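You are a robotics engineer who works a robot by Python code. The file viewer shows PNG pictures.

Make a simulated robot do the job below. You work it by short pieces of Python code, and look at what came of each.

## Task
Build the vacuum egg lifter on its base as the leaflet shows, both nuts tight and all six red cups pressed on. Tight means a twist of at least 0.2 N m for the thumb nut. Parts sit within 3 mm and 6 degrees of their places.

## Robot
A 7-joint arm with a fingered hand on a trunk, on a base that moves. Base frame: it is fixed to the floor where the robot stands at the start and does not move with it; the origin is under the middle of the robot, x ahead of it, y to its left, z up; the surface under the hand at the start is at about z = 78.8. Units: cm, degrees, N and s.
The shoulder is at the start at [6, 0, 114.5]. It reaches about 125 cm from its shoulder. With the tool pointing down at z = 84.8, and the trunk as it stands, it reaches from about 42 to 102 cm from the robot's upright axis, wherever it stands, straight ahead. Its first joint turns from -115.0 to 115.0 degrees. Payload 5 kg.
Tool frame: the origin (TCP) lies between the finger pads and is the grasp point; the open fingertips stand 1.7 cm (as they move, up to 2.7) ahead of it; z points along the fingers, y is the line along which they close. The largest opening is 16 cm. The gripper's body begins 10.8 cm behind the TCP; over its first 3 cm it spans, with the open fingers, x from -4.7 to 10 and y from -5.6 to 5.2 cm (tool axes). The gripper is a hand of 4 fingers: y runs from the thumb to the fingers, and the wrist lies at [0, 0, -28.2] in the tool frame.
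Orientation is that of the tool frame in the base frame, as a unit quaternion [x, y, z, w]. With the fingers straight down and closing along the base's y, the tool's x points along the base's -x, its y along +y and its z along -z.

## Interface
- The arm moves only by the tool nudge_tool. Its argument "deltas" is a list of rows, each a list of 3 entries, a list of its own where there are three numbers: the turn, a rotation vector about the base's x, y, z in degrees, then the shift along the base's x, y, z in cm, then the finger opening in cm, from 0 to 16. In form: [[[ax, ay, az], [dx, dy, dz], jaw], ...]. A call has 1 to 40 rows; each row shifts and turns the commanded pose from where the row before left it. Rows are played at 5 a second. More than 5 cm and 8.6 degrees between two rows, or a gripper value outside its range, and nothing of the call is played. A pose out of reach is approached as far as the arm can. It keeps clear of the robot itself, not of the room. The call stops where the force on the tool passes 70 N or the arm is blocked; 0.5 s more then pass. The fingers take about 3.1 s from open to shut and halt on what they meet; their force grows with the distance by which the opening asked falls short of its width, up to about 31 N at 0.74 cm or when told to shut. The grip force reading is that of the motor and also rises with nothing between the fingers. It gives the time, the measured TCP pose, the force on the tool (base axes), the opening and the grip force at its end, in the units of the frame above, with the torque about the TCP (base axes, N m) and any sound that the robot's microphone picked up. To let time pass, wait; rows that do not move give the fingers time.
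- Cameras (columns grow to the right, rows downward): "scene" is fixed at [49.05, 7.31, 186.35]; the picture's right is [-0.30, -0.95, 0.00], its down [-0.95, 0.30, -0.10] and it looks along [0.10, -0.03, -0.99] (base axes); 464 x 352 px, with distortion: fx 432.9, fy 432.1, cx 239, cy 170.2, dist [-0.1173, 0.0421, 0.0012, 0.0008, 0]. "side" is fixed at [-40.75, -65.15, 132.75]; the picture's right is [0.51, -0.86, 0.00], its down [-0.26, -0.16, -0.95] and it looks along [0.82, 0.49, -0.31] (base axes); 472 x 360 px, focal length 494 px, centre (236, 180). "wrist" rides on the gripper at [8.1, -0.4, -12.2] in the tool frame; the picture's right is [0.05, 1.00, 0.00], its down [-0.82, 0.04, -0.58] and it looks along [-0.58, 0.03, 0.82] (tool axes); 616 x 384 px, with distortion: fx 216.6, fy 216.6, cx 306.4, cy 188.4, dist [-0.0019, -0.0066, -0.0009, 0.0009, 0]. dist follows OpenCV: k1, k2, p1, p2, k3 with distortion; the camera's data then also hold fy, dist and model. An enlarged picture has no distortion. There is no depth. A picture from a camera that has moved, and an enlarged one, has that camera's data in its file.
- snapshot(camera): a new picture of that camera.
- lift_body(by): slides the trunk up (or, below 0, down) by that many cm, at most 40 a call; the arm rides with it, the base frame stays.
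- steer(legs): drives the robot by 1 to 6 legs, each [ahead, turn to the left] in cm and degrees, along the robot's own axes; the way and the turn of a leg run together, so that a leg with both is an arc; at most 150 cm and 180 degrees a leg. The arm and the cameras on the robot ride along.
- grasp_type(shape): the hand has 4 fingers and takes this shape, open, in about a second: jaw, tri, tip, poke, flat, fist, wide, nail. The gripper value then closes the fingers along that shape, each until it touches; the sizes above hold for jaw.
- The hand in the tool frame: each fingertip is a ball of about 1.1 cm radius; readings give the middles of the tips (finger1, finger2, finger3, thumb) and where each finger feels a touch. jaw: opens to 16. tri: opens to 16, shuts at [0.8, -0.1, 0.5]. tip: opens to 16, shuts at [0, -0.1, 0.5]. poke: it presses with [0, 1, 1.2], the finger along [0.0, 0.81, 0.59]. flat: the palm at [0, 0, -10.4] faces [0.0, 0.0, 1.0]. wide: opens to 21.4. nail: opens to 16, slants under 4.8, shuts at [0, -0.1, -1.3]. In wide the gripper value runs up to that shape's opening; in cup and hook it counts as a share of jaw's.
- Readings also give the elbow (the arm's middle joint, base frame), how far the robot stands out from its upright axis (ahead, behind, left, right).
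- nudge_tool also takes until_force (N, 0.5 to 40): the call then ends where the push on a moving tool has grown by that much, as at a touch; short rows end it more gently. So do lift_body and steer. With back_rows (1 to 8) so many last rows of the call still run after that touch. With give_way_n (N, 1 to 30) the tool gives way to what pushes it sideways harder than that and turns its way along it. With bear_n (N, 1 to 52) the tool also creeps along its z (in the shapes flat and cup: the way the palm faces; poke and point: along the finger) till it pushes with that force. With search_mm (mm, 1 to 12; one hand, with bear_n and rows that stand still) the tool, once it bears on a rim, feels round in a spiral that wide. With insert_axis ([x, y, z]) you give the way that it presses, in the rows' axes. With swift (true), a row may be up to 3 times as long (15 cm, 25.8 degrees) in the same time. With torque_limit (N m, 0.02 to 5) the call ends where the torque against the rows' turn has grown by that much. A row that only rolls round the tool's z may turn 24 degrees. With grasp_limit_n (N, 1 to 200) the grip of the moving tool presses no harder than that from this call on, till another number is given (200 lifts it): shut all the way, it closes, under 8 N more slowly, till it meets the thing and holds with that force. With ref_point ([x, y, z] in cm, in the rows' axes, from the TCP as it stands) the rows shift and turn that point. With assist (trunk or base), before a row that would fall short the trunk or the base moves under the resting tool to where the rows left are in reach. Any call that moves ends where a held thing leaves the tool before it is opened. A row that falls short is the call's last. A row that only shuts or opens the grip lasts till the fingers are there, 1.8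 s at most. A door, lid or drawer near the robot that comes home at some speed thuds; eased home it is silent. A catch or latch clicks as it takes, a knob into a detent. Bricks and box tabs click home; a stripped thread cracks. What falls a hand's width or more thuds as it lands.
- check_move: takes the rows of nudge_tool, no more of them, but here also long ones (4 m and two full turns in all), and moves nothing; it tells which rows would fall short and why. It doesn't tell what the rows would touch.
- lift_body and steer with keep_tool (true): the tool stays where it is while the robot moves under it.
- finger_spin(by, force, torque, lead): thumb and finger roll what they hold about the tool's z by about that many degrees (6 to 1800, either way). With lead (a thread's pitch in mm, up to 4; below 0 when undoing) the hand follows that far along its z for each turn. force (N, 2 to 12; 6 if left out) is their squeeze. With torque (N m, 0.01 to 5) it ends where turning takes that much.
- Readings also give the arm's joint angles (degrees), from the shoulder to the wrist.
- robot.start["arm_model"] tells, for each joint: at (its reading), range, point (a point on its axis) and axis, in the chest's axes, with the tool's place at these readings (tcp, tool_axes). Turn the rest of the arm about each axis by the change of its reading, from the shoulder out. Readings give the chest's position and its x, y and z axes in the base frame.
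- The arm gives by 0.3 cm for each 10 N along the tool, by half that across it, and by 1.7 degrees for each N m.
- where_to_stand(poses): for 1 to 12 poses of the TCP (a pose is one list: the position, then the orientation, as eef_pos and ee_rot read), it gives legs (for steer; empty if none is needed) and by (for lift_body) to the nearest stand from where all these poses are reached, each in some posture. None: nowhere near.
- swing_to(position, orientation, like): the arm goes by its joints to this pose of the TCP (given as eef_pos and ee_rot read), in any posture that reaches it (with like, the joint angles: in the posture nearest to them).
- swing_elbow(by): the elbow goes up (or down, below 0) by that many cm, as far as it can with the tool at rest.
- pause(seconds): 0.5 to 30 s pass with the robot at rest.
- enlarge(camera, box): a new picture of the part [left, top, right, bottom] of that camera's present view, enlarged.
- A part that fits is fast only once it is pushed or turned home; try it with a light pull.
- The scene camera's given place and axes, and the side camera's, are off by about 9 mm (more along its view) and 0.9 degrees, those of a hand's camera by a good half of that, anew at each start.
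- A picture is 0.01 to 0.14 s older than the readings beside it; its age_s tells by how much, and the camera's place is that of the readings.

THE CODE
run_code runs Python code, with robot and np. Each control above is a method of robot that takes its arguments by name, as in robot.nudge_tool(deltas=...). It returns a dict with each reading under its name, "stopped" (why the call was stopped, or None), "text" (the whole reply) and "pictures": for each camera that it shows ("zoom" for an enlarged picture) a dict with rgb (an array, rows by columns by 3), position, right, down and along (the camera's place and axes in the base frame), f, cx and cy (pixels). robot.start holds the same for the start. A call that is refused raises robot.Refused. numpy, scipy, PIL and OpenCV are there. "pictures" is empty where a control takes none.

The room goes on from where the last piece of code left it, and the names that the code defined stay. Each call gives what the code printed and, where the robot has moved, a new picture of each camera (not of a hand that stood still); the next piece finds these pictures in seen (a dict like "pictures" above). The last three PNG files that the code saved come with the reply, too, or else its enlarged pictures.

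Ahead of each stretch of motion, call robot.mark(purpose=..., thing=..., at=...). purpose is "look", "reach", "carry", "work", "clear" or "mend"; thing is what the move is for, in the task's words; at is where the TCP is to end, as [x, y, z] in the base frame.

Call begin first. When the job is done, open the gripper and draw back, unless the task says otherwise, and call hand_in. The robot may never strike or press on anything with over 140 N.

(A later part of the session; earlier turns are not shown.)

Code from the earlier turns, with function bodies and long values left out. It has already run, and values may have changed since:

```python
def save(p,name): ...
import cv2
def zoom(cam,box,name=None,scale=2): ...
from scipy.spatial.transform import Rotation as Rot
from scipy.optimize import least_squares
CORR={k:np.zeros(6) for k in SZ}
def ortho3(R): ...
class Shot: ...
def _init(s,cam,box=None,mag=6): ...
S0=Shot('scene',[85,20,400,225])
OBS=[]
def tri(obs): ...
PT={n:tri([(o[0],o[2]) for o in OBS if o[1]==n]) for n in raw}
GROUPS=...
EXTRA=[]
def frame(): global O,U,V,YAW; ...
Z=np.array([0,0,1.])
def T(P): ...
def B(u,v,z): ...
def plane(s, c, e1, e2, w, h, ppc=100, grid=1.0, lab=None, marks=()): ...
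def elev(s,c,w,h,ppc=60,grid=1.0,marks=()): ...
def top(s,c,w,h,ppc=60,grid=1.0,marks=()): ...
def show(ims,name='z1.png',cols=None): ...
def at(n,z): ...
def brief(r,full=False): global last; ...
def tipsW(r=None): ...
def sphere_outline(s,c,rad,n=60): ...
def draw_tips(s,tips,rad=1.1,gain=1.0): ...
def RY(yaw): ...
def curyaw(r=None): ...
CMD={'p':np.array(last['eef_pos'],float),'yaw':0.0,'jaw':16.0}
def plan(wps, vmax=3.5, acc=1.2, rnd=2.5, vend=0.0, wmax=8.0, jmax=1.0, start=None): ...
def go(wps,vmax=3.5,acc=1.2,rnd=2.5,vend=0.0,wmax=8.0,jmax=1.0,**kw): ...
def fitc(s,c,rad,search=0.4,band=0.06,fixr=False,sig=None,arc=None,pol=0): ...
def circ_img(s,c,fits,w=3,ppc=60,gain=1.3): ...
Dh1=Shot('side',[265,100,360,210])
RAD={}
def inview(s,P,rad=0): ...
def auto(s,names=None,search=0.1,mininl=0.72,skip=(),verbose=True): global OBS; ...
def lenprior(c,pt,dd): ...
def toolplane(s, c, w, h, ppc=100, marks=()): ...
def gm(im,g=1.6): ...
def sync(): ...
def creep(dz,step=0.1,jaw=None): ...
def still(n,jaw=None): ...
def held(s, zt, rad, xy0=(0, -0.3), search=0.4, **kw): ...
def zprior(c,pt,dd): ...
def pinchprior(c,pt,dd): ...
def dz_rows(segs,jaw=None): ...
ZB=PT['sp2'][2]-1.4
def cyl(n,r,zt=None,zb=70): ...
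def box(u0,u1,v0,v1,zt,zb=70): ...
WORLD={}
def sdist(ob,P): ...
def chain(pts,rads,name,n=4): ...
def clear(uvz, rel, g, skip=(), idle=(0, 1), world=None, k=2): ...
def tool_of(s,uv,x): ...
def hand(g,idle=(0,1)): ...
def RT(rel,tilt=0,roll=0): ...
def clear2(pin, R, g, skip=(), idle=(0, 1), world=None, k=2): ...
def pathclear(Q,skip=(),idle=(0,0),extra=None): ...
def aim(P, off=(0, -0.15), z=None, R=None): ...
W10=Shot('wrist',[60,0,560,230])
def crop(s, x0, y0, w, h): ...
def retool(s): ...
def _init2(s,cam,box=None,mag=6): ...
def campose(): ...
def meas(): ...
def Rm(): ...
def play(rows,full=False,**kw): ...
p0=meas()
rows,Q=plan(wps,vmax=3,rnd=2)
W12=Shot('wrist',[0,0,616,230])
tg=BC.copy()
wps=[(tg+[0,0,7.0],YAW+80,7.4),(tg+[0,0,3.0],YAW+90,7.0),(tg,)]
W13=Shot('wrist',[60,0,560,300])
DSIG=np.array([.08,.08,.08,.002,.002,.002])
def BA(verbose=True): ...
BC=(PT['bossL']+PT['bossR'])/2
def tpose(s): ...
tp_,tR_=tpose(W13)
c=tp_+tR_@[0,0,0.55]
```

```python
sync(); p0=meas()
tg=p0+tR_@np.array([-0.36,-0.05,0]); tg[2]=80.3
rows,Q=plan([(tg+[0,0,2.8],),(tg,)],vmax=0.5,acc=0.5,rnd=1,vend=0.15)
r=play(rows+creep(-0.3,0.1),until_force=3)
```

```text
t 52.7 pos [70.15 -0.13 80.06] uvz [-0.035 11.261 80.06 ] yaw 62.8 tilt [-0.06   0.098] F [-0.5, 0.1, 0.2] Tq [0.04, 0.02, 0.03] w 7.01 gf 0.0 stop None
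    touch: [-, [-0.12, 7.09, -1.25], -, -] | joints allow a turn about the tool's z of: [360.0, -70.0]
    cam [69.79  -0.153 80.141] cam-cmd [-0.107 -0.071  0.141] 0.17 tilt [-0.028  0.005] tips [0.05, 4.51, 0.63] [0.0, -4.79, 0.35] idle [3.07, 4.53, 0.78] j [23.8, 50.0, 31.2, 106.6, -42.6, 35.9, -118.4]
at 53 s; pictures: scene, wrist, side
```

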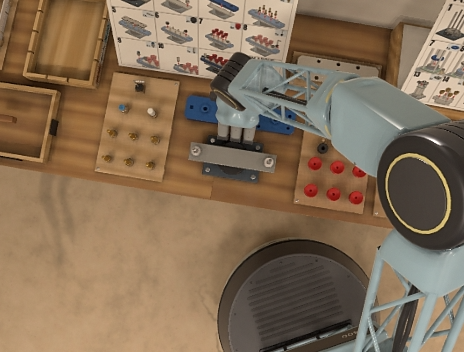

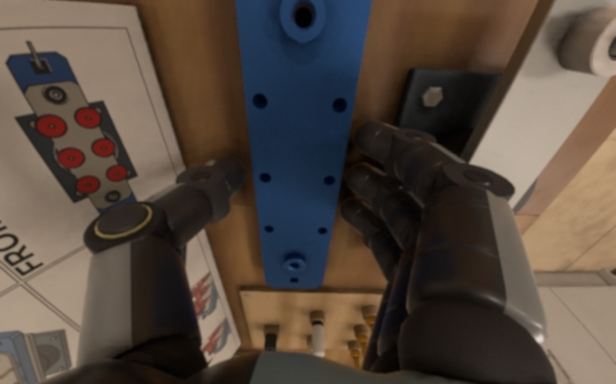

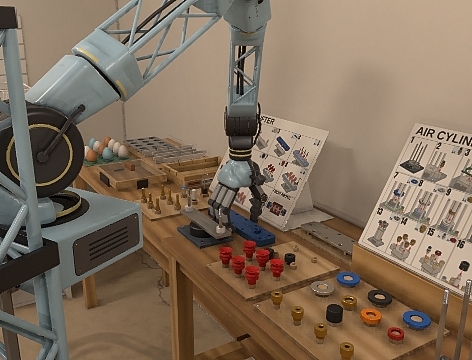

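```python
rows=[[[0,0,0],[0,0,-0.1],6.3]]+still(2,0.0)
r=play(rows,grasp_limit_n=200); print(r['fingertips'])
robot.mark(purpose='carry',thing='blue manifold',at=[O[0],O[1],85.7])
sync(); p0=meas()
r=go([(p0+[0,0,2.5],)],vmax=0.8,acc=0.4,vend=0.3); print(r['fingertips'])
W14=Shot('wrist',[220,0,390,300]); Dh14=Shot('side',[200,190,285,255]); show([cv2.resize(W14.im,None,fx=0.5,fy=0.5,interpolation=cv2.INTER_AREA),gm(Dh14.im,1.3)])
```

```text
t 54.0 pos [70.08 -0.05 79.91] uvz [-0.074 11.162 79.91 ] yaw 62.8 tilt [-0.098 -0.06 ] F [0.7, -1.8, -1.0] Tq [-0.01, -0.01, 0.02] w 5.48 gf 31.2 stop None
    mean force: [1.44, -0.39, -0.09] | touch: [[3.04, 3.11, 0.58], [-0.03, 3.05, 0.61], [-3.1, 3.1, 0.65], [-0.05, -2.97, 0.42]] | joints allow a turn about the tool's z of: [360.0, -70.0]
    cam [69.877 -0.098 79.908] cam-cmd [-0.021 -0.017  0.008] -0.00 tilt [-0.102 -0.067] tips [-0.02, 3.9, 0.55] [0.01, -3.81, 0.44] idle [3.0, 3.87, 0.58] j [23.7, 50.1, 31.1, 106.6, -42.7, 35.8, -118.3]
[[3.0, 3.87, 0.58], [-0.02, 3.9, 0.55], [-3.03, 3.91, 0.54], [0.01, -3.81, 0.44]]
t 55.4 pos [70.03  0.07 82.5 ] uvz [-0.157 11.062 82.5  ] yaw 62.8 tilt [0. 0.] F [0.1, 0.1, -5.3] Tq [-0.02, -0.02, 0.03] w 5.48 gf 31.1 stop None
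    touch: [[3.01, 3.13, 0.65], [-0.02, 3.09, 0.61], [-2.99, 3.07, 0.63], [0.0, -2.89, 0.41]] | joints allow a turn about the tool's z of: [360.0, -70.0]
    cam [69.793 -0.16  82.593] cam-cmd [-0.084 -0.063  0.185] 0.14 tilt [-0.031 -0.21 ] tips [-0.02, 3.9, 0.55] [0.01, -3.81, 0.44] idle [3.0, 3.87, 0.58] j [24.8, 47.9, 32.7, 107.0, -41.3, 37.6, -119.4]
[[3.0, 3.87, 0.58], [-0.02, 3.9, 0.55], [-3.03, 3.91, 0.54], [0.01, -3.81, 0.44]]
at 55 s; pictures: scene, wrist, side, z1.png
```

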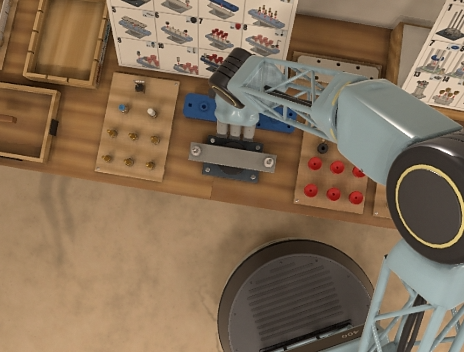

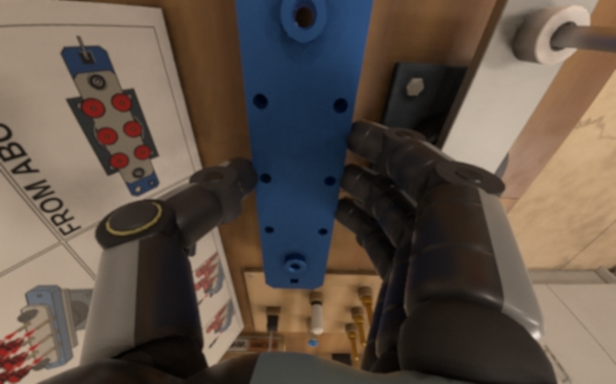

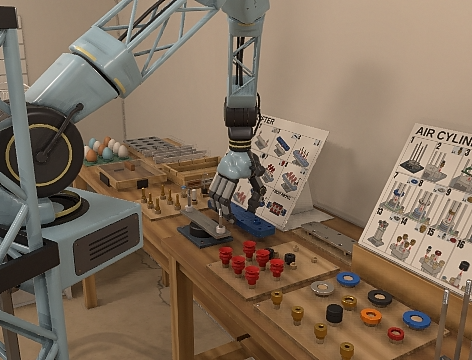

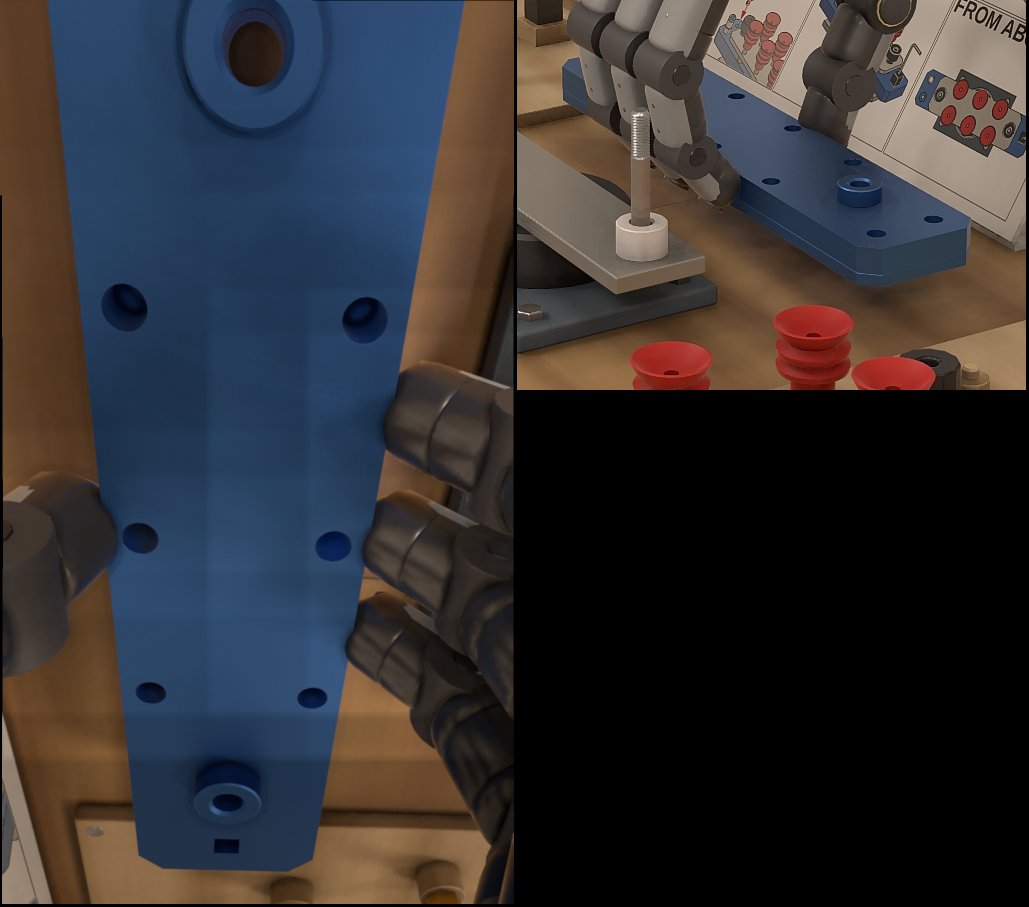

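```python
BLUE={'B%d'%(i+1):((a,2.2,0),0.41) for i,a in enumerate((-5,0,5))}; BLUE.update({'F%d'%(i+1):((a,-2.2,0),0.41) for i,a in enumerate((-5,0,5))})
BLUE.update({'bossL':((-8.8,0,0.76),0.98),'bossR':((8.8,0,0.76),0.98),'E1':((12.3,1.5,0),0.41),'E2':((12.3,-1.5,0),0.41)})
def fitpose(shots,model,p,R,search=0.3,skip=(),verbose=True,mininl=0.65,level=None):
    p=np.array(p,float)
    for it in range(2):
        ob=[]
        for s in shots:
            for n,(m,rad) in model.items():
                if n in skip or (s.cam,n) in skip: continue
                c=p+R@m
                if not inview(s,c,rad): continue
                f=fitc(s,c,rad,search=search if it==0 else 0.06)
                if f is None or f['inl']<mininl or abs(f['r']-rad)>0.045: continue
                ob.append((s,n,np.array(m,float),f['uv'],max(0.35,0.008/f['res'])*(1 if rad<0.6 else 1.6)))
        def res(x):
            Q=Rot.from_rotvec(x[3:]).as_matrix()@R
            r=[(s.proj(x[:3]+Q@m)-uv)/sg for s,n,m,uv,sg in ob]
            r.append((x[:3]-p)/2.0); r.append(Q[:2,2]/(level or 0.05))
            return np.concatenate(r)
        so=least_squares(res,np.r_[p,0,0,0],loss='soft_l1'); p=so.x[:3]; R=Rot.from_rotvec(so.x[3:]).as_matrix()@R
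    if verbose: print([(s.cam[:2],n,round(float(np.linalg.norm(s.proj(p+R@m)-uv)),1)) for s,n,m,uv,sg in ob])
    return p,R
Rtab=np.array([U,V,Z]).T
pb,Rb=fitpose([W14],BLUE,at('bB2',82.5)*0.5+at('bF2',82.5)*0.5,Rtab)
hb=(pb-W14.tp)@W14.tR; hR=W14.tR.T@Rb; print('plate in tool',hb,np.degrees(Rot.from_matrix(hR@np.diag([1,-1,-1])).as_rotvec()))
sync(); p0=meas()
tg=aim(O,hb[:2],92.3,RY(YAW-90).as_matrix())
wps=[(p0+[0,0,10.0],YAW+86),(tg+[0,0,1.8]+0.25*(p0-tg)*[1,1,0],YAW-40),(tg+[0,0,0.8],YAW-90),(tg,)]
rows,Q=plan(wps,vmax=3,rnd=1.5,wmax=8.3); print(len(rows)); print(robot.check_move(deltas=rows)['text']); print(np.c_[T(Q[:,:3]),Q[:,3]-YAW][::2])
```

```text
[('wr', 'B1', 0.2), ('wr', 'B2', 0.2), ('wr', 'B3', 0.2), ('wr', 'F1', 0.1), ('wr', 'F2', 0.1), ('wr', 'F3', 0.1), ('wr', 'bossL', 0.3)]
plate in tool [-0.035 -0.044  0.074] [ 0.093 -0.003  0.008]
27
every row is in reach
fingertips at the last pose, as now bent (base frame): [[65.3, 6.1, 91.6], [63.9, 3.4, 91.6], [62.5, 0.8, 91.6], [57.1, 7.0, 91.8]]
[[  0.156  10.958  82.593  89.964]
 [  0.156  10.958  85.473  88.822]
 [  0.156  10.932  91.466  86.037]
 [  0.138   9.881  92.756  69.438]
 [  0.119   8.804  92.99   52.839]
 [  0.1     7.726  93.188  36.24 ]
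 [  0.081   6.647  93.387  19.641]
 [  0.062   5.569  93.585   3.042]
 [  0.043   4.491  93.784 -13.556]
 [  0.024   3.433  93.918 -30.155]
 [  0.007   2.437  93.865 -46.754]
 [ -0.01    1.499  93.63  -63.353]
 [ -0.025   0.593  93.247 -79.952]
 [ -0.035   0.06   92.775 -89.712]]
at 55 s; pictures: scene, wrist, side
```

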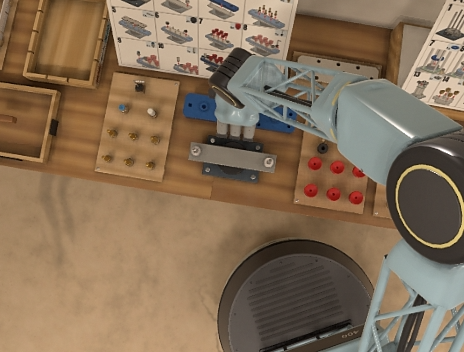

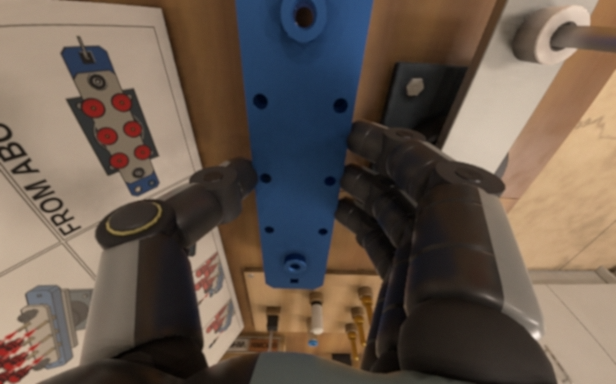

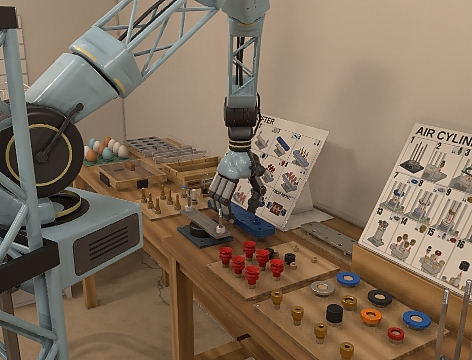

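```python
tg=aim(O,hb[:2],91.7,RY(YAW-90).as_matrix())
wps=[(p0+[0,0,10.0],YAW+86),(tg+[0,0,2.2]+0.25*(p0-tg)*[1,1,0],YAW-40),(tg+[0,0,1.2],YAW-90),(tg,)]
r=go(wps,vmax=3,rnd=1.5,wmax=8.3)
W15=Shot('wrist',[60,0,560,300]); Dh15=Shot('side',[165,160,255,240]); Sh15=Shot('scene',[170,120,300,190])
show([cv2.resize(W15.im,None,fx=0.4,fy=0.4,interpolation=cv2.INTER_AREA),gm(Dh15.im,1.3)]); show(Sh15.im,'z2.png')
```

```text
t 61.4 pos [60.42  5.31 91.54] uvz [-0.384  0.119 91.54 ] yaw -117.0 tilt [-0.217  0.135] F [0.6, 0.0, -6.3] Tq [-0.01, -0.04, 0.01] w 5.48 gf 30.4 stop None
    touch: [[2.93, 3.15, 0.59], [0.04, 3.13, 0.62], [-2.95, 3.14, 0.63], [0.01, -2.94, 0.45]] | joints allow a turn about the tool's z of: [200.0, -260.0]
    cam [60.439  5.033 91.444] cam-cmd [ 0.246 -0.002 -0.256] 0.43 tilt [-0.205  0.075] tips [-0.02, 3.9, 0.55] [0.01, -3.81, 0.44] idle [3.0, 3.87, 0.58] j [-8.9, 27.5, -4.2, 121.0, 3.9, 31.7, 28.9]
at 61 s; pictures: scene, wrist, side, z1.png, z2.png
```

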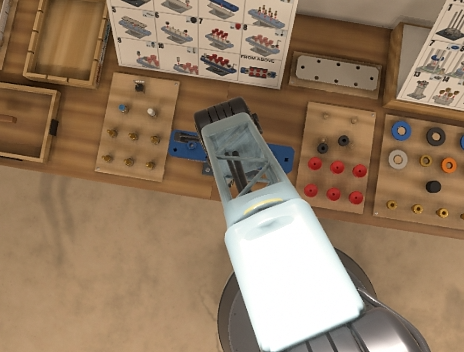

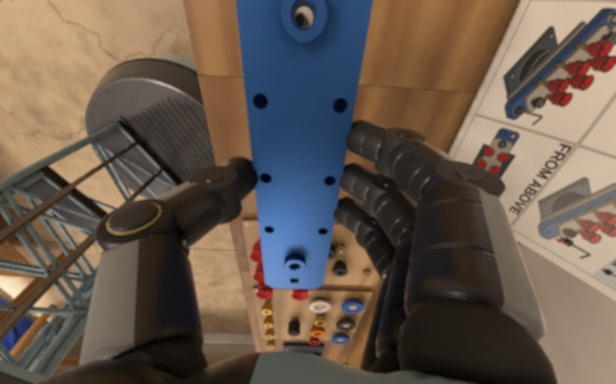

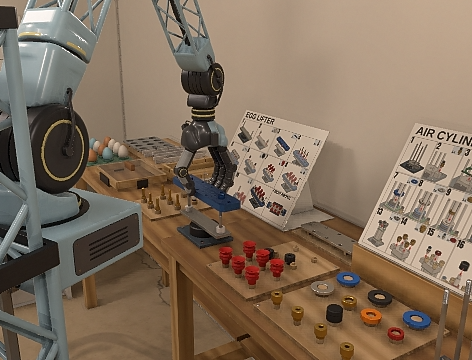

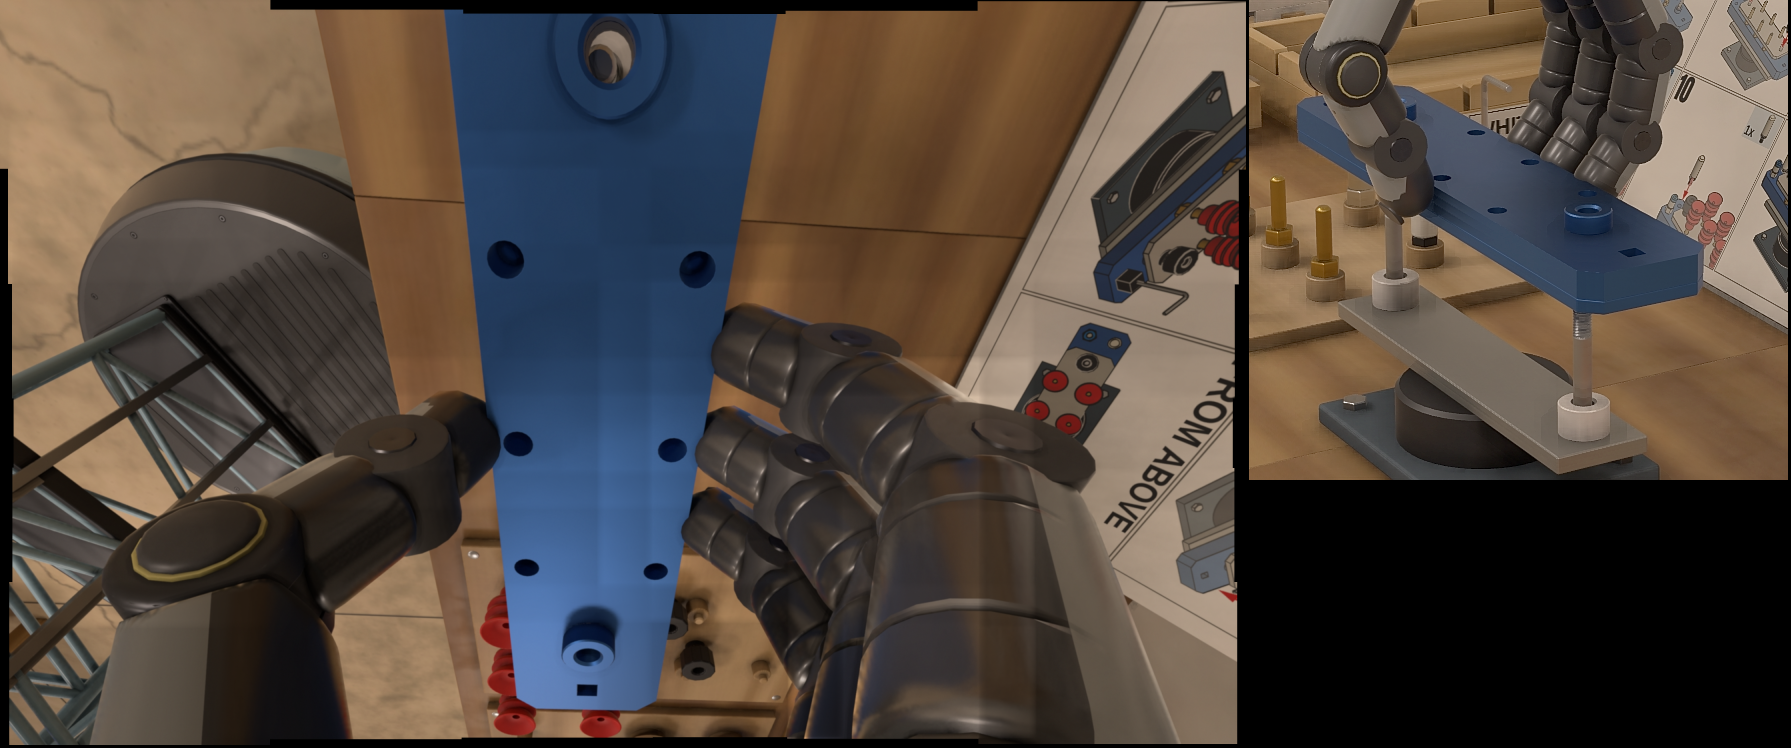

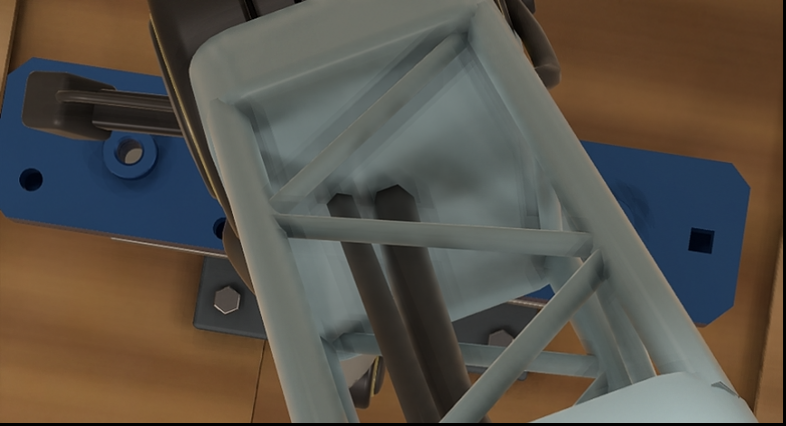

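```python
def fitpose(shots,model,p,R,search=0.3,skip=(),verbose=True,mininl=0.65,level=None,extra=()):
    p=np.array(p,float)
    for it in range(2):
        ob=list(extra)
        for s in shots:
            for n,(m,rad) in model.items():
                if n in skip or (s.cam,n) in skip: continue
                c=p+R@m
                if not inview(s,c,rad): continue
                f=fitc(s,c,rad,search=search if it==0 else 0.06)
                if f is None or f['inl']<mininl or abs(f['r']-rad)>0.045: continue
                ob.append((s,n,np.array(m,float),f['uv'],max(0.35,0.008/f['res'])*(1 if rad<0.6 else 1.6)))
        def res(x):
            Q=Rot.from_rotvec(x[3:]).as_matrix()@R
            r=[(s.proj(x[:3]+Q@m)-uv)/sg for s,n,m,uv,sg in ob]
            r.append((x[:3]-p)/2.0); r.append(Q[:2,2]/(level or 0.05))
            return np.concatenate(r)
        so=least_squares(res,np.r_[p,0,0,0],loss='soft_l1'); p=so.x[:3]; R=Rot.from_rotvec(so.x[3:]).as_matrix()@R
    if verbose: print([(s.cam[:2],n,round(float(np.linalg.norm(s.proj(p+R@m)-uv)),1)) for s,n,m,uv,sg in ob])
    return p,R
sq0=S0.back(np.array([668.5,550.5]),PT['bB1'][2]); SQ=(sq0-(PT['bB2']+PT['bF2'])/2)@Rtab; print('square',SQ)
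p1=W15.tp+W15.tR@hb; R1=W15.tR@hR; print('from arm',T(p1),[T(p1+R1@BLUE[n][0]) for n in('bossR','bossL')])
ex=[(Sh15,'sq',np.array([SQ[0],0,0]),np.array([701.5,240.5]),1.0),(Dh15,'sq',np.array([SQ[0],0,0]),np.array([383.5,252.5]),1.0)]
pb,Rb=fitpose([Dh15,Sh15],BLUE,p1,R1,skip=[('scene',n) for n in BLUE if n not in('bossR','E1')]+[('side',n) for n in('bossR','E1','E2','B3')],extra=ex)
print('fixed cams',T(pb),[T(pb+Rb@BLUE[n][0]) for n in('bossR','bossL')],np.degrees(Rb[:2,2]))
print(T(PT['studL']),T(PT['studR']))
pw,Rw=fitpose([W15],BLUE,p1,R1,search=0.1); print('in tool',(pw-W15.tp)@W15.tR)
show([gm(top(W15,at('studL',88.74),3,3,150,0.5,[PT['studL'],pw+Rw@[8.8,0,-1.8]]),1.3)])
```

```text
square [-12.302  -0.032  -0.002]
from arm [-0.111  0.219 91.37 ] [array([-8.911,  0.158, 92.126]), array([ 8.688,  0.288, 92.135])]
[('sc', 'sq', 0.4), ('si', 'sq', 0.3), ('si', 'B1', 0.1), ('si', 'B2', 0.3), ('si', 'F1', 0.1), ('si', 'F2', 0.1), ('si', 'F3', 0.0), ('sc', 'bossR', 0.6), ('sc', 'E1', 0.2)]
fixed cams [-0.115  0.287 91.441] [array([-8.915,  0.235, 92.2  ]), array([ 8.684,  0.351, 92.203])] [ 0.383 -0.184]
[-8.799 -0.    88.737] [ 8.799 -0.    88.741]
[('wr', 'B1', 0.1), ('wr', 'B2', 0.2), ('wr', 'B3', 0.1), ('wr', 'F1', 0.1), ('wr', 'F2', 0.2), ('wr', 'F3', 0.1)]
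in tool [-0.035 -0.048  0.109]
at 61 s; pictures: z1.png
```

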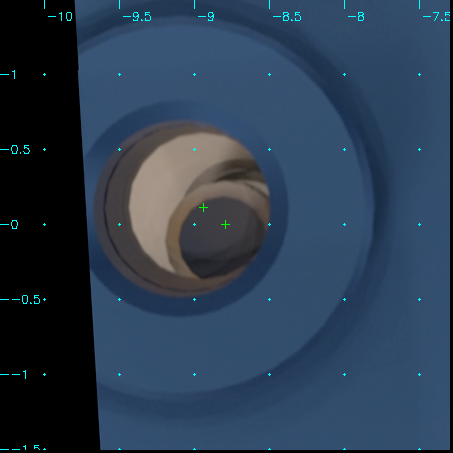

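```python
d=0.115*U-0.28*V
rows=[[[0,0,-0.38],[d[0],d[1],-0.2],0.0]]+dz_rows([(-1.2,0.15),(-3.9,0.45),(-0.9,0.13)])
r=play(rows,until_force=8)
Dh16=Shot('side',[165,185,255,250]); W16=Shot('wrist',[255,0,355,64]); show([gm(Dh16.im,1.3),gm(W16.im,1.3)])
```

```text
t 67.1 pos [60.06  5.3  85.6 ] uvz [-0.209 -0.196 85.6  ] yaw -117.5 tilt [-0.157  0.038] F [-1.0, 0.1, -4.2] Tq [-0.03, -0.04, 0.03] w 5.47 gf 31.6 stop stopped in row 25: the force on the tool changed by as much as was asked; the commanded pose now lies on the row's line, as far along as the tool got
    touch: [[3.04, 3.08, 0.58], [-0.02, 3.15, 0.65], [-3.03, 3.05, 0.62], [-0.05, -2.81, 0.38]] | joints allow a turn about the tool's z of: [200.0, -260.0] | stopped in row 25: the force on the tool changed by as much as was asked; the commanded pose now lies on the row's line, as far along as the tool got
    cam [60.166  4.996 85.686] cam-cmd [0. 0. 0.] 0.00 tilt [-0.033  0.06 ] tips [-0.02, 3.9, 0.55] [0.01, -3.81, 0.44] idle [3.0, 3.87, 0.58] j [-8.5, 33.3, -3.6, 121.7, 4.8, 25.2, 28.6]
at 67 s; pictures: scene, wrist, side, z1.png
```

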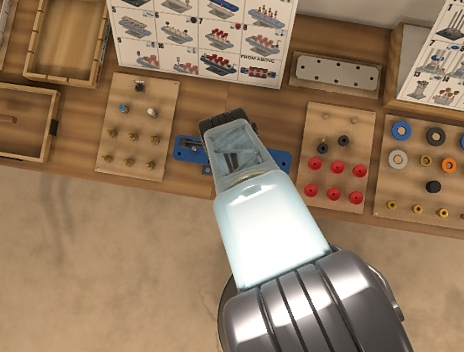

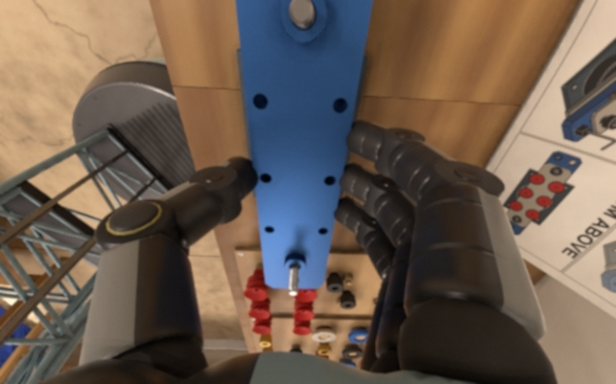

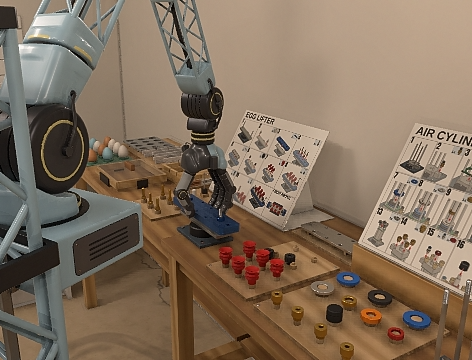

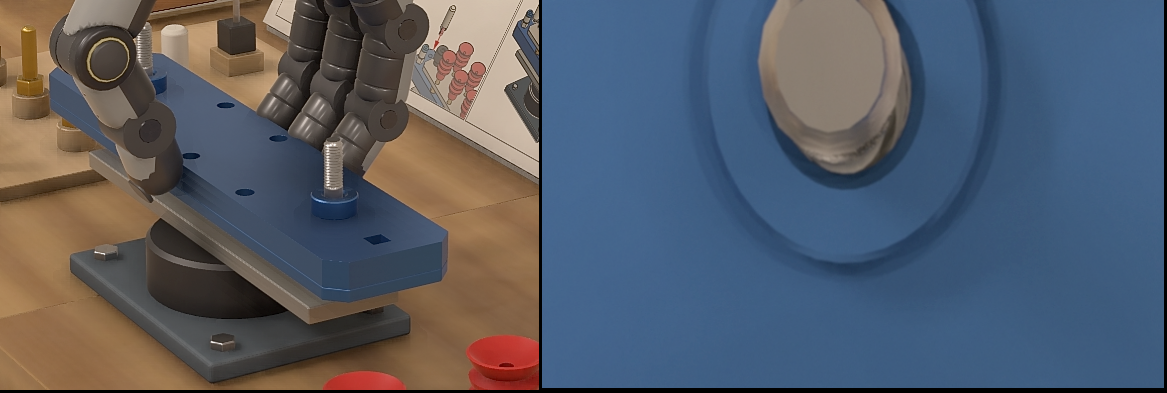

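```python
St=Shot('scene',[0,20,120,180],mag=3); Dt=Shot('side',[90,140,215,215],mag=4)
show([top(St,B(-42,8,80),24,44,20,2),Dt.im])
for k in('blue','bossL','bossR'): WORLD.pop(k)
ZP=85.56
WORLD['blue']=box(-13.85,13.85,-3,3,ZP,83.7); WORLD['bossL']=cyl('studL',1,ZP+0.76); WORLD['bossR']=cyl('studR',1,ZP+0.76)
HO={'B1':(-5,2.2),'B2':(0,2.2),'B3':(5,2.2),'F1':(-5,-2.2),'F2':(0,-2.2),'F3':(5,-2.2)}
Wf=dict(WORLD)
for n,(a,b) in HO.items(): Wf['h'+n]=('c',a,b,0.42,ZP+3.65,70); Wf['hx'+n]=('c',a,b,0.75,ZP+0.7,70)
for rel in range(-90,121,15):
    print(rel,'place',[clear((a,b,ZP+2.5),rel,1.8,world=Wf,skip=['h'+n,'hx'+n,'blue'],k=1)[0][0] for n,(a,b) in HO.items()],'pick',[clear((*T(PT['np'+n])[:2],ZB+1.05+2.5),rel,1.8,skip=['np'+n,'np'+n+'h'],k=1)[0][0] for n in HO])
```

```text
-90 place [-0.43, -0.43, -0.43, -0.75, -0.75, -0.75] pick [0.73, 0.21, 0.05, 0.54, -0.68, -0.28]
-75 place [-0.14, -0.14, -0.14, -0.27, -0.27, -0.27] pick [1.47, -1.06, -0.29, 0.62, -0.16, -0.51]
-60 place [0.52, 0.52, 0.52, 0.61, 0.61, 0.61] pick [2.13, 0.9, -0.03, 1.6, 0.0, 0.03]
-45 place [1.29, 1.29, 0.03, -0.05, 0.56, -0.46] pick [2.2, 0.52, -0.44, 2.15, 0.76, -0.78]
-30 place [0.99, 0.99, -0.22, -0.39, -0.88, 0.27] pick [1.43, 1.07, 0.27, 1.37, -0.62, -0.61]
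-15 place [0.35, 0.19, -1.08, -0.04, 0.19, -1.08] pick [0.81, 0.66, -1.25, 0.76, 0.6, -1.25]
0 place [0.09, -0.68, -0.19, 0.09, -0.68, -0.19] pick [0.54, 0.31, -0.12, 0.5, 0.26, 0.3]
15 place [-0.04, 0.19, -1.08, 0.35, 0.19, -1.08] pick [0.79, 0.63, -1.25, 0.74, 0.58, -1.25]
30 place [-0.39, -0.88, 0.27, 0.99, 0.99, -0.22] pick [1.39, -0.63, -0.61, 1.34, 1.33, 0.31]
45 place [-0.05, 0.56, -0.46, 1.29, 1.29, 0.03] pick [2.17, 0.68, -0.78, 2.12, 2.16, 0.98]
60 place [0.61, 0.61, 0.61, 0.52, 0.52, 0.52] pick [1.65, 0.05, 0.04, 2.18, 2.15, 1.97]
75 place [-0.27, -0.27, -0.27, -0.14, -0.14, -0.14] pick [1.28, -0.24, -0.2, 1.49, 1.48, 1.48]
90 place [-0.75, -0.75, -0.75, -0.43, -0.43, -0.43] pick [1.1, 1.1, 1.09, 1.22, 1.23, 1.21]
105 place [-0.27, -0.27, -0.27, -0.14, -0.14, -0.14] pick [-0.16, -0.19, 1.0, 1.47, 1.49, 1.47]
120 place [0.61, 0.61, 0.61, 0.52, 0.52, 0.52] pick [-0.01, 0.02, -0.16, 2.14, 2.17, 2.14]
at 67 s; pictures: z1.png
```

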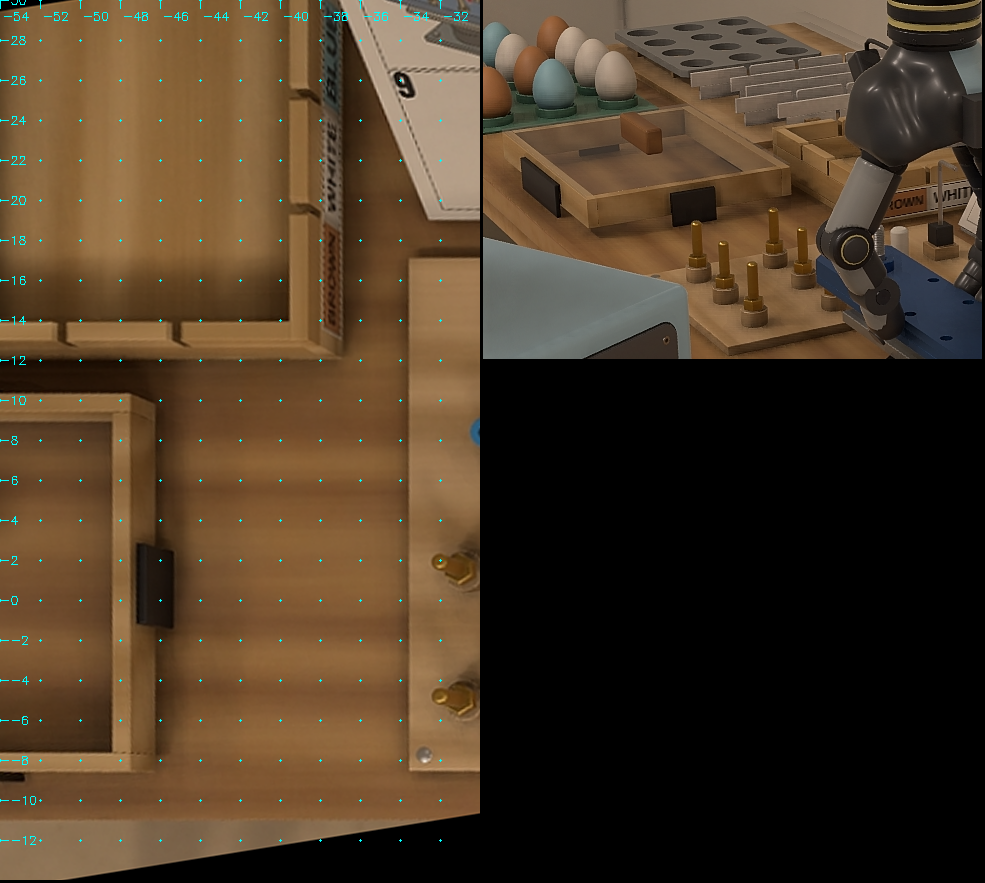

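```python
WORLD['tray']=box(-70,-45.3,-9,10.5,82.5); WORLD['crate']=box(-60,-37,12,45,84)
for rel,order in((-60,['B3','B2','B1','F3','F2','F1']),(-55,['B1','B2','B3','F1','F2','F3']),(-65,['B1','B2','B3','F1','F2','F3']),(60,['F3','F2','F1','B3','B2','B1'])):
    sk=[]; out=[]
    for n in order:
        sk+=['np'+n]; out.append((n,clear((*T(PT['np'+n])[:2],ZB+1.05+2.5),rel,1.8,skip=sk+['np'+n+'h'],k=1)[0]))
    print(rel,out)
```

```text
-60 [('B3', (-0.03, 'fit', 'idle')), ('B2', (0.9, 'hook', 'idle')), ('B1', (0.08, 'crate', 'idle')), ('F3', (0.37, 'sil', 'idle')), ('F2', (0.36, 'fit', 'idle')), ('F1', (2.37, 'npB1h', 'idle'))]
-55 [('B1', (0.34, 'crate', 'idle')), ('B2', (1.14, 'fit', 'idle')), ('B3', (-0.56, 'fit', 'idle')), ('F1', (2.67, 'npB1h', 'idle')), ('F2', (0.5, 'fit', 'idle')), ('F3', (1.33, 'sil', 'idle'))]
-65 [('B1', (-0.66, 'crate', 'idle')), ('B2', (0.3, 'hook', 'idle')), ('B3', (0.4, 'hookrod', 'idle')), ('F1', (2.17, 'npB1h', 'idle')), ('F2', (0.49, 'fit', 'idle')), ('F3', (-0.67, 'sil', 'idle'))]
60 [('F3', (1.97, 'blue', 'thumb')), ('F2', (2.15, 'npB2', 'thumb')), ('F1', (2.18, 'npB1', 'thumb')), ('B3', (1.09, 'npF2h', 'idle')), ('B2', (1.09, 'npF1h', 'idle')), ('B1', (2.04, 'fit', 'thumb'))]
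at 67 s; pictures: none, as the robot has not moved
```

```python
robot.mark(purpose='clear',thing='blue manifold',at=list(meas()+[0,0,7]))
r=brief(robot.grasp_type(shape='tip')); CMD['jaw']=16
Dh17=Shot('side',[165,185,255,250]); Sh17=Shot('scene',[170,125,300,190]); W17=Shot('wrist',[220,0,390,300])
pw,Rw=fitpose([W17],BLUE,B(0,0,ZP),Rtab@np.diag([-1,-1,1]),search=0.3); print(T(pw),T(O+Rw[:,0]))
ex=[]
pb,Rb=fitpose([Dh17,Sh17],BLUE,pw,Rw,search=0.2,skip=[('scene',n) for n in BLUE if n not in('bossR','E1','E2')]+[('side',n) for n in('bossR','E1','E2','bossL')],level=0.003); print(T(pb),T(O+Rb[:,0]),np.degrees(Rb[:2,2]))
sync(); p0=meas(); CMD['yaw']=YAW-90+(np.degrees(np.arctan2(-Rm()[0,1],Rm()[1,1]))-(YAW-90)+180)%360-180
R60=RY(YAW+60).as_matrix()
tg=aim(PT['npF3'],(0,-0.1),85.3,R60)
wps=[(p0+[0,0,6.8],YAW-88,14),(tg+[0,0,7.5]+0.15*(p0-tg)*[1,1,0],YAW+52,2.4),(tg+[0,0,3.0],YAW+60,1.8),(tg,)]
rows,Q=plan(wps,vmax=3,rnd=1.5,wmax=8.3); print(len(rows),pathclear(Q,skip=['npF3'])); print(robot.check_move(deltas=rows)['text'])
```

```text
t 68.0 pos [60.08  5.31 85.59] uvz [-0.227 -0.183 85.59 ] yaw -117.5 tilt [-0.157  0.038] F [-0.3, -0.6, 0.1] Tq [0.02, -0.01, -0.02] w 15.91 gf 0.1 stop None
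[('wr', 'B1', 0.1), ('wr', 'B2', 0.3), ('wr', 'B3', 0.1), ('wr', 'F1', 0.1), ('wr', 'F2', 0.2), ('wr', 'F3', 0.2)]
[ 0.05  -0.009 85.561] [-1.    -0.001  0.002]
[('si', 'B1', 0.1), ('si', 'B2', 0.0), ('si', 'B3', 0.2), ('si', 'F2', 0.0), ('si', 'F3', 0.0), ('sc', 'E1', 0.1)]
[-0.03   0.037 85.568] [-1.    -0.001  0.   ] [-0.009 -0.007]
25 [((2.61, 'studL', 'thumb'), array([-12.9,  -3.3,  92.7])), ((2.62, 'studL', 'thumb'), array([-12.4,  -3.1,  92.7]))]
every row is in reach
fingertips at the last pose, as now bent (base frame): [[55.9, 33.4, 86.1], [59.9, 32.7, 84.6], [61.0, 36.6, 86.1], [69.3, 17.8, 84.7]]
at 68 s; pictures: scene, wrist, side, 498_zoom.png, 499_zoom.png, 500_zoom.png
```

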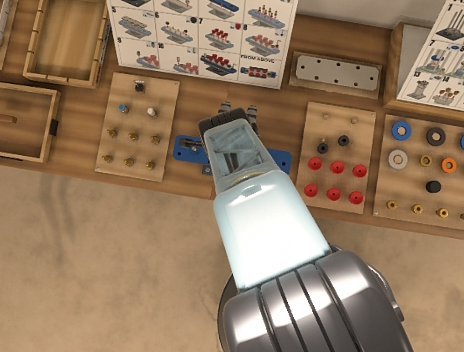

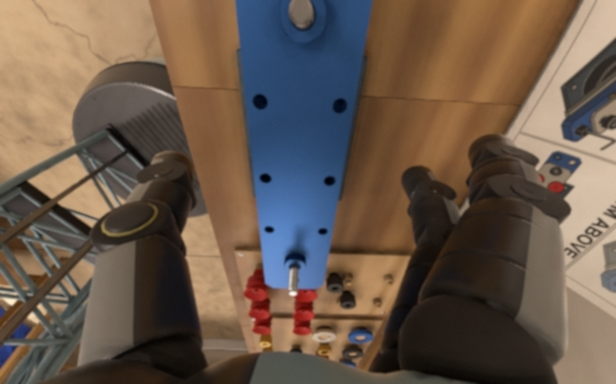

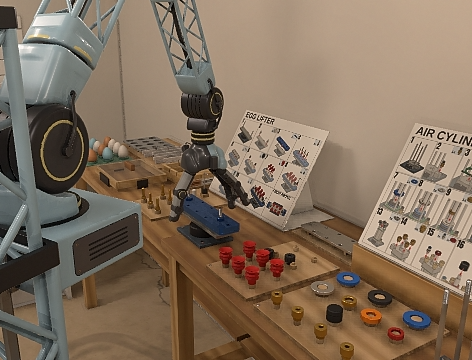

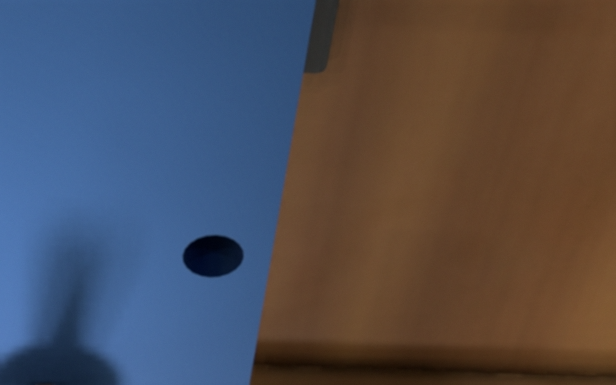

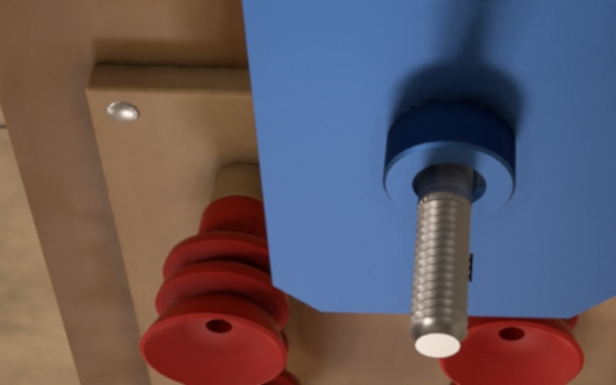

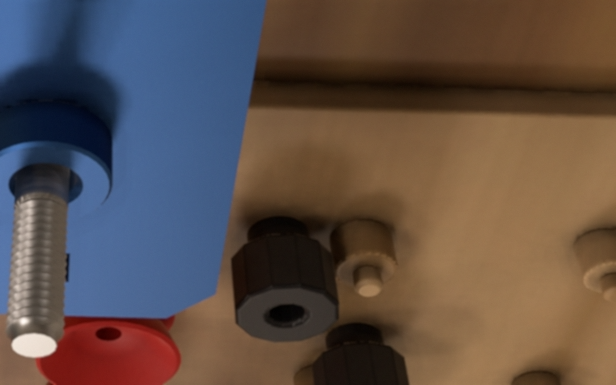

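```python
PB,RB=B(0,0.02,85.565),Rb
robot.mark(purpose='reach',thing='brass nipple',at=list(at('npF3',82.4)))
r=play(rows)
W18=Shot('wrist',[200,40,420,230]); Dh18=Shot('side',[130,165,208,225])
def holder(s,n,search=0.3):
    return fitc(s,at(n,ZB+1.05),0.99,search=search)
f=holder(W18,'npF3'); print(f['c'],f['r'],f['inl'],PT['npF3'])
show([gm(crop(W18,240,100,120,100),1.3),gm(top(W18,at('npF3',ZB+1.05),5,5,100,0.5,[f['c'],PT['npF3'],at('npF3',ZB+1.75)]),1.2),gm(Dh18.im,1.3)])
```

```text
t 73.5 pos [64.65 25.26 85.34] uvz [-20.041  -5.312  85.34 ] yaw 32.5 tilt [ 0.174 -0.188] F [0.4, -0.4, -0.2] Tq [0.01, 0.0, 0.0] w 1.62 gf 0.0 stop None
    joints allow a turn about the tool's z of: [320.0, -120.0]
    cam [64.528 25.252 85.325] cam-cmd [-0.266  0.239  0.025] -0.12 tilt [ 0.185 -0.103] tips [0.08, 1.97, 0.71] [-0.05, -2.2, 0.32] idle [3.01, 12.1, -1.22] j [-1.8, 43.6, 28.3, 107.5, -33.0, 37.2, -72.0]
[64.83  24.909 79.917] 0.9475883616304985 0.6527777777777778 [64.848 24.929 83.532]
at 73 s; pictures: scene, wrist, side, z1.png
```

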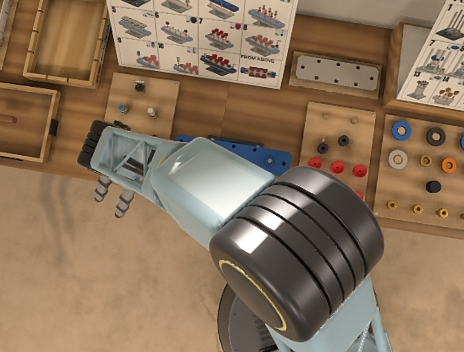

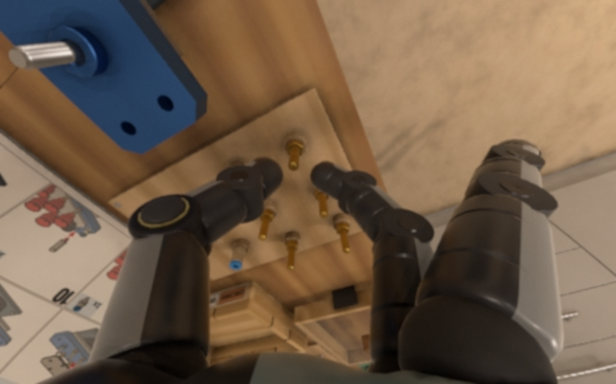

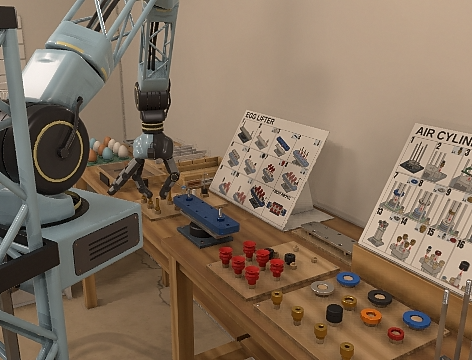

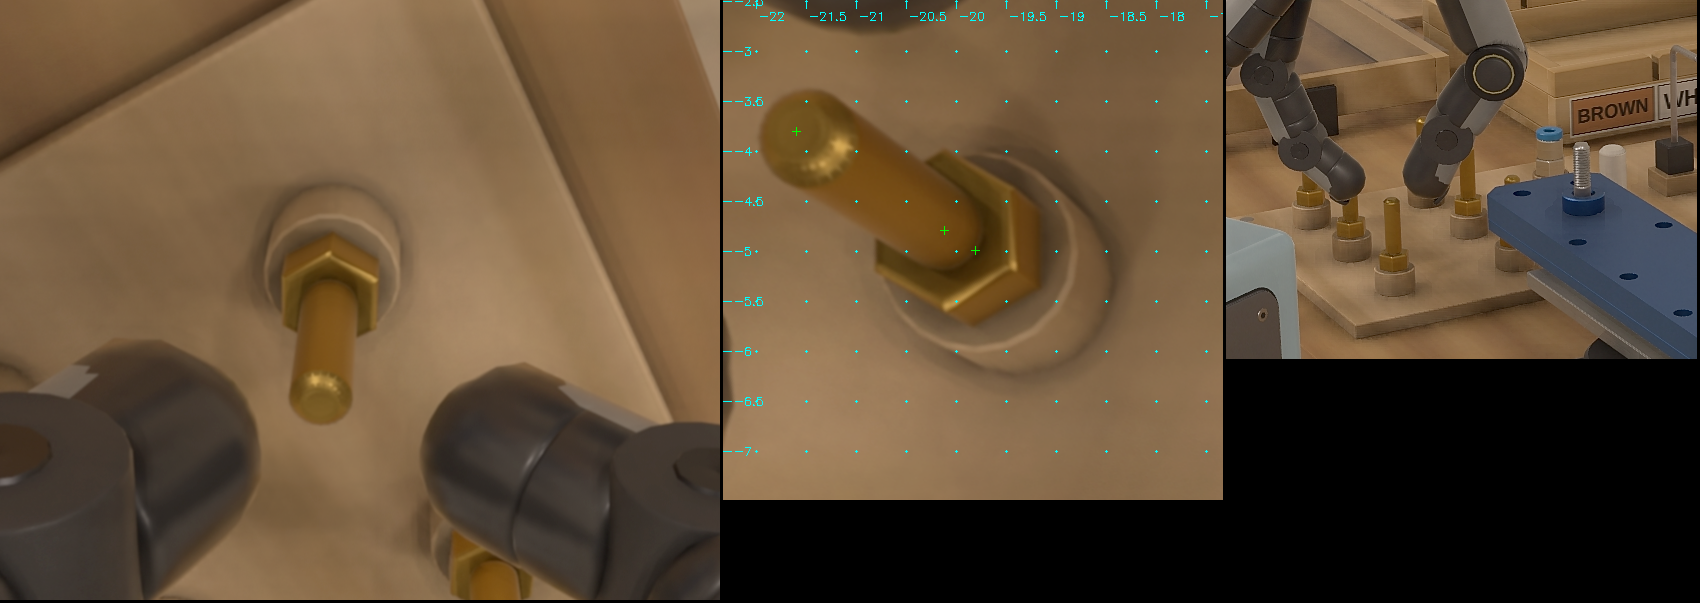

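```python
def descend(tg,vmax=1.0,jaw=None):
    p0=CMD['p']; h=p0[2]-tg[2]
    rows,Q=plan([(tg+[0,0,h*0.65],None,jaw),(tg,)],vmax=vmax,acc=0.6,rnd=0.8,vend=0.1); return rows
sync(); P=f['c']; print((P-meas())@Rm())
tg=aim(P,(0,-0.1),82.45)
r=play(descend(tg)+still(1)+still(2,0.0),grasp_limit_n=8)
W19=Shot('wrist',[250,125,350,215]); Dh19=Shot('side',[130,170,208,230])
f2=holder(W19,'npF3'); print((f2['c']-W19.tp)@W19.tR,f2['inl'])
show([gm(W19.im,1.3),gm(Dh19.im,1.3)])
```

```text
[-0.061 -0.433  5.41 ]
t 76.5 pos [65.   24.92 82.44] uvz [-19.9    -4.845  82.44 ] yaw 32.5 tilt [ 0.142 -0.078] F [-1.4, 0.8, -0.2] Tq [0.0, 0.02, -0.01] w 0.35 gf 8.3 stop None
    mean force: [-0.19, 0.27, 0.03] | touch: [-, [-0.05, 0.4, 0.75], -, [-0.04, -0.41, 0.37]] | joints allow a turn about the tool's z of: [320.0, -120.0]
    cam [64.823 24.874 82.475] cam-cmd [ 0.046 -0.12   0.025] -0.13 tilt [ 0.155 -0.182] tips [0.0, 1.26, 0.56] [0.0, -1.51, 0.4] idle [3.08, 10.48, -0.01] j [-2.7, 46.1, 26.6, 107.2, -34.5, 34.9, -71.2]
[-0.134 -0.039  2.558] 0.5277777777777778
at 76 s; pictures: scene, wrist, side, z1.png
```

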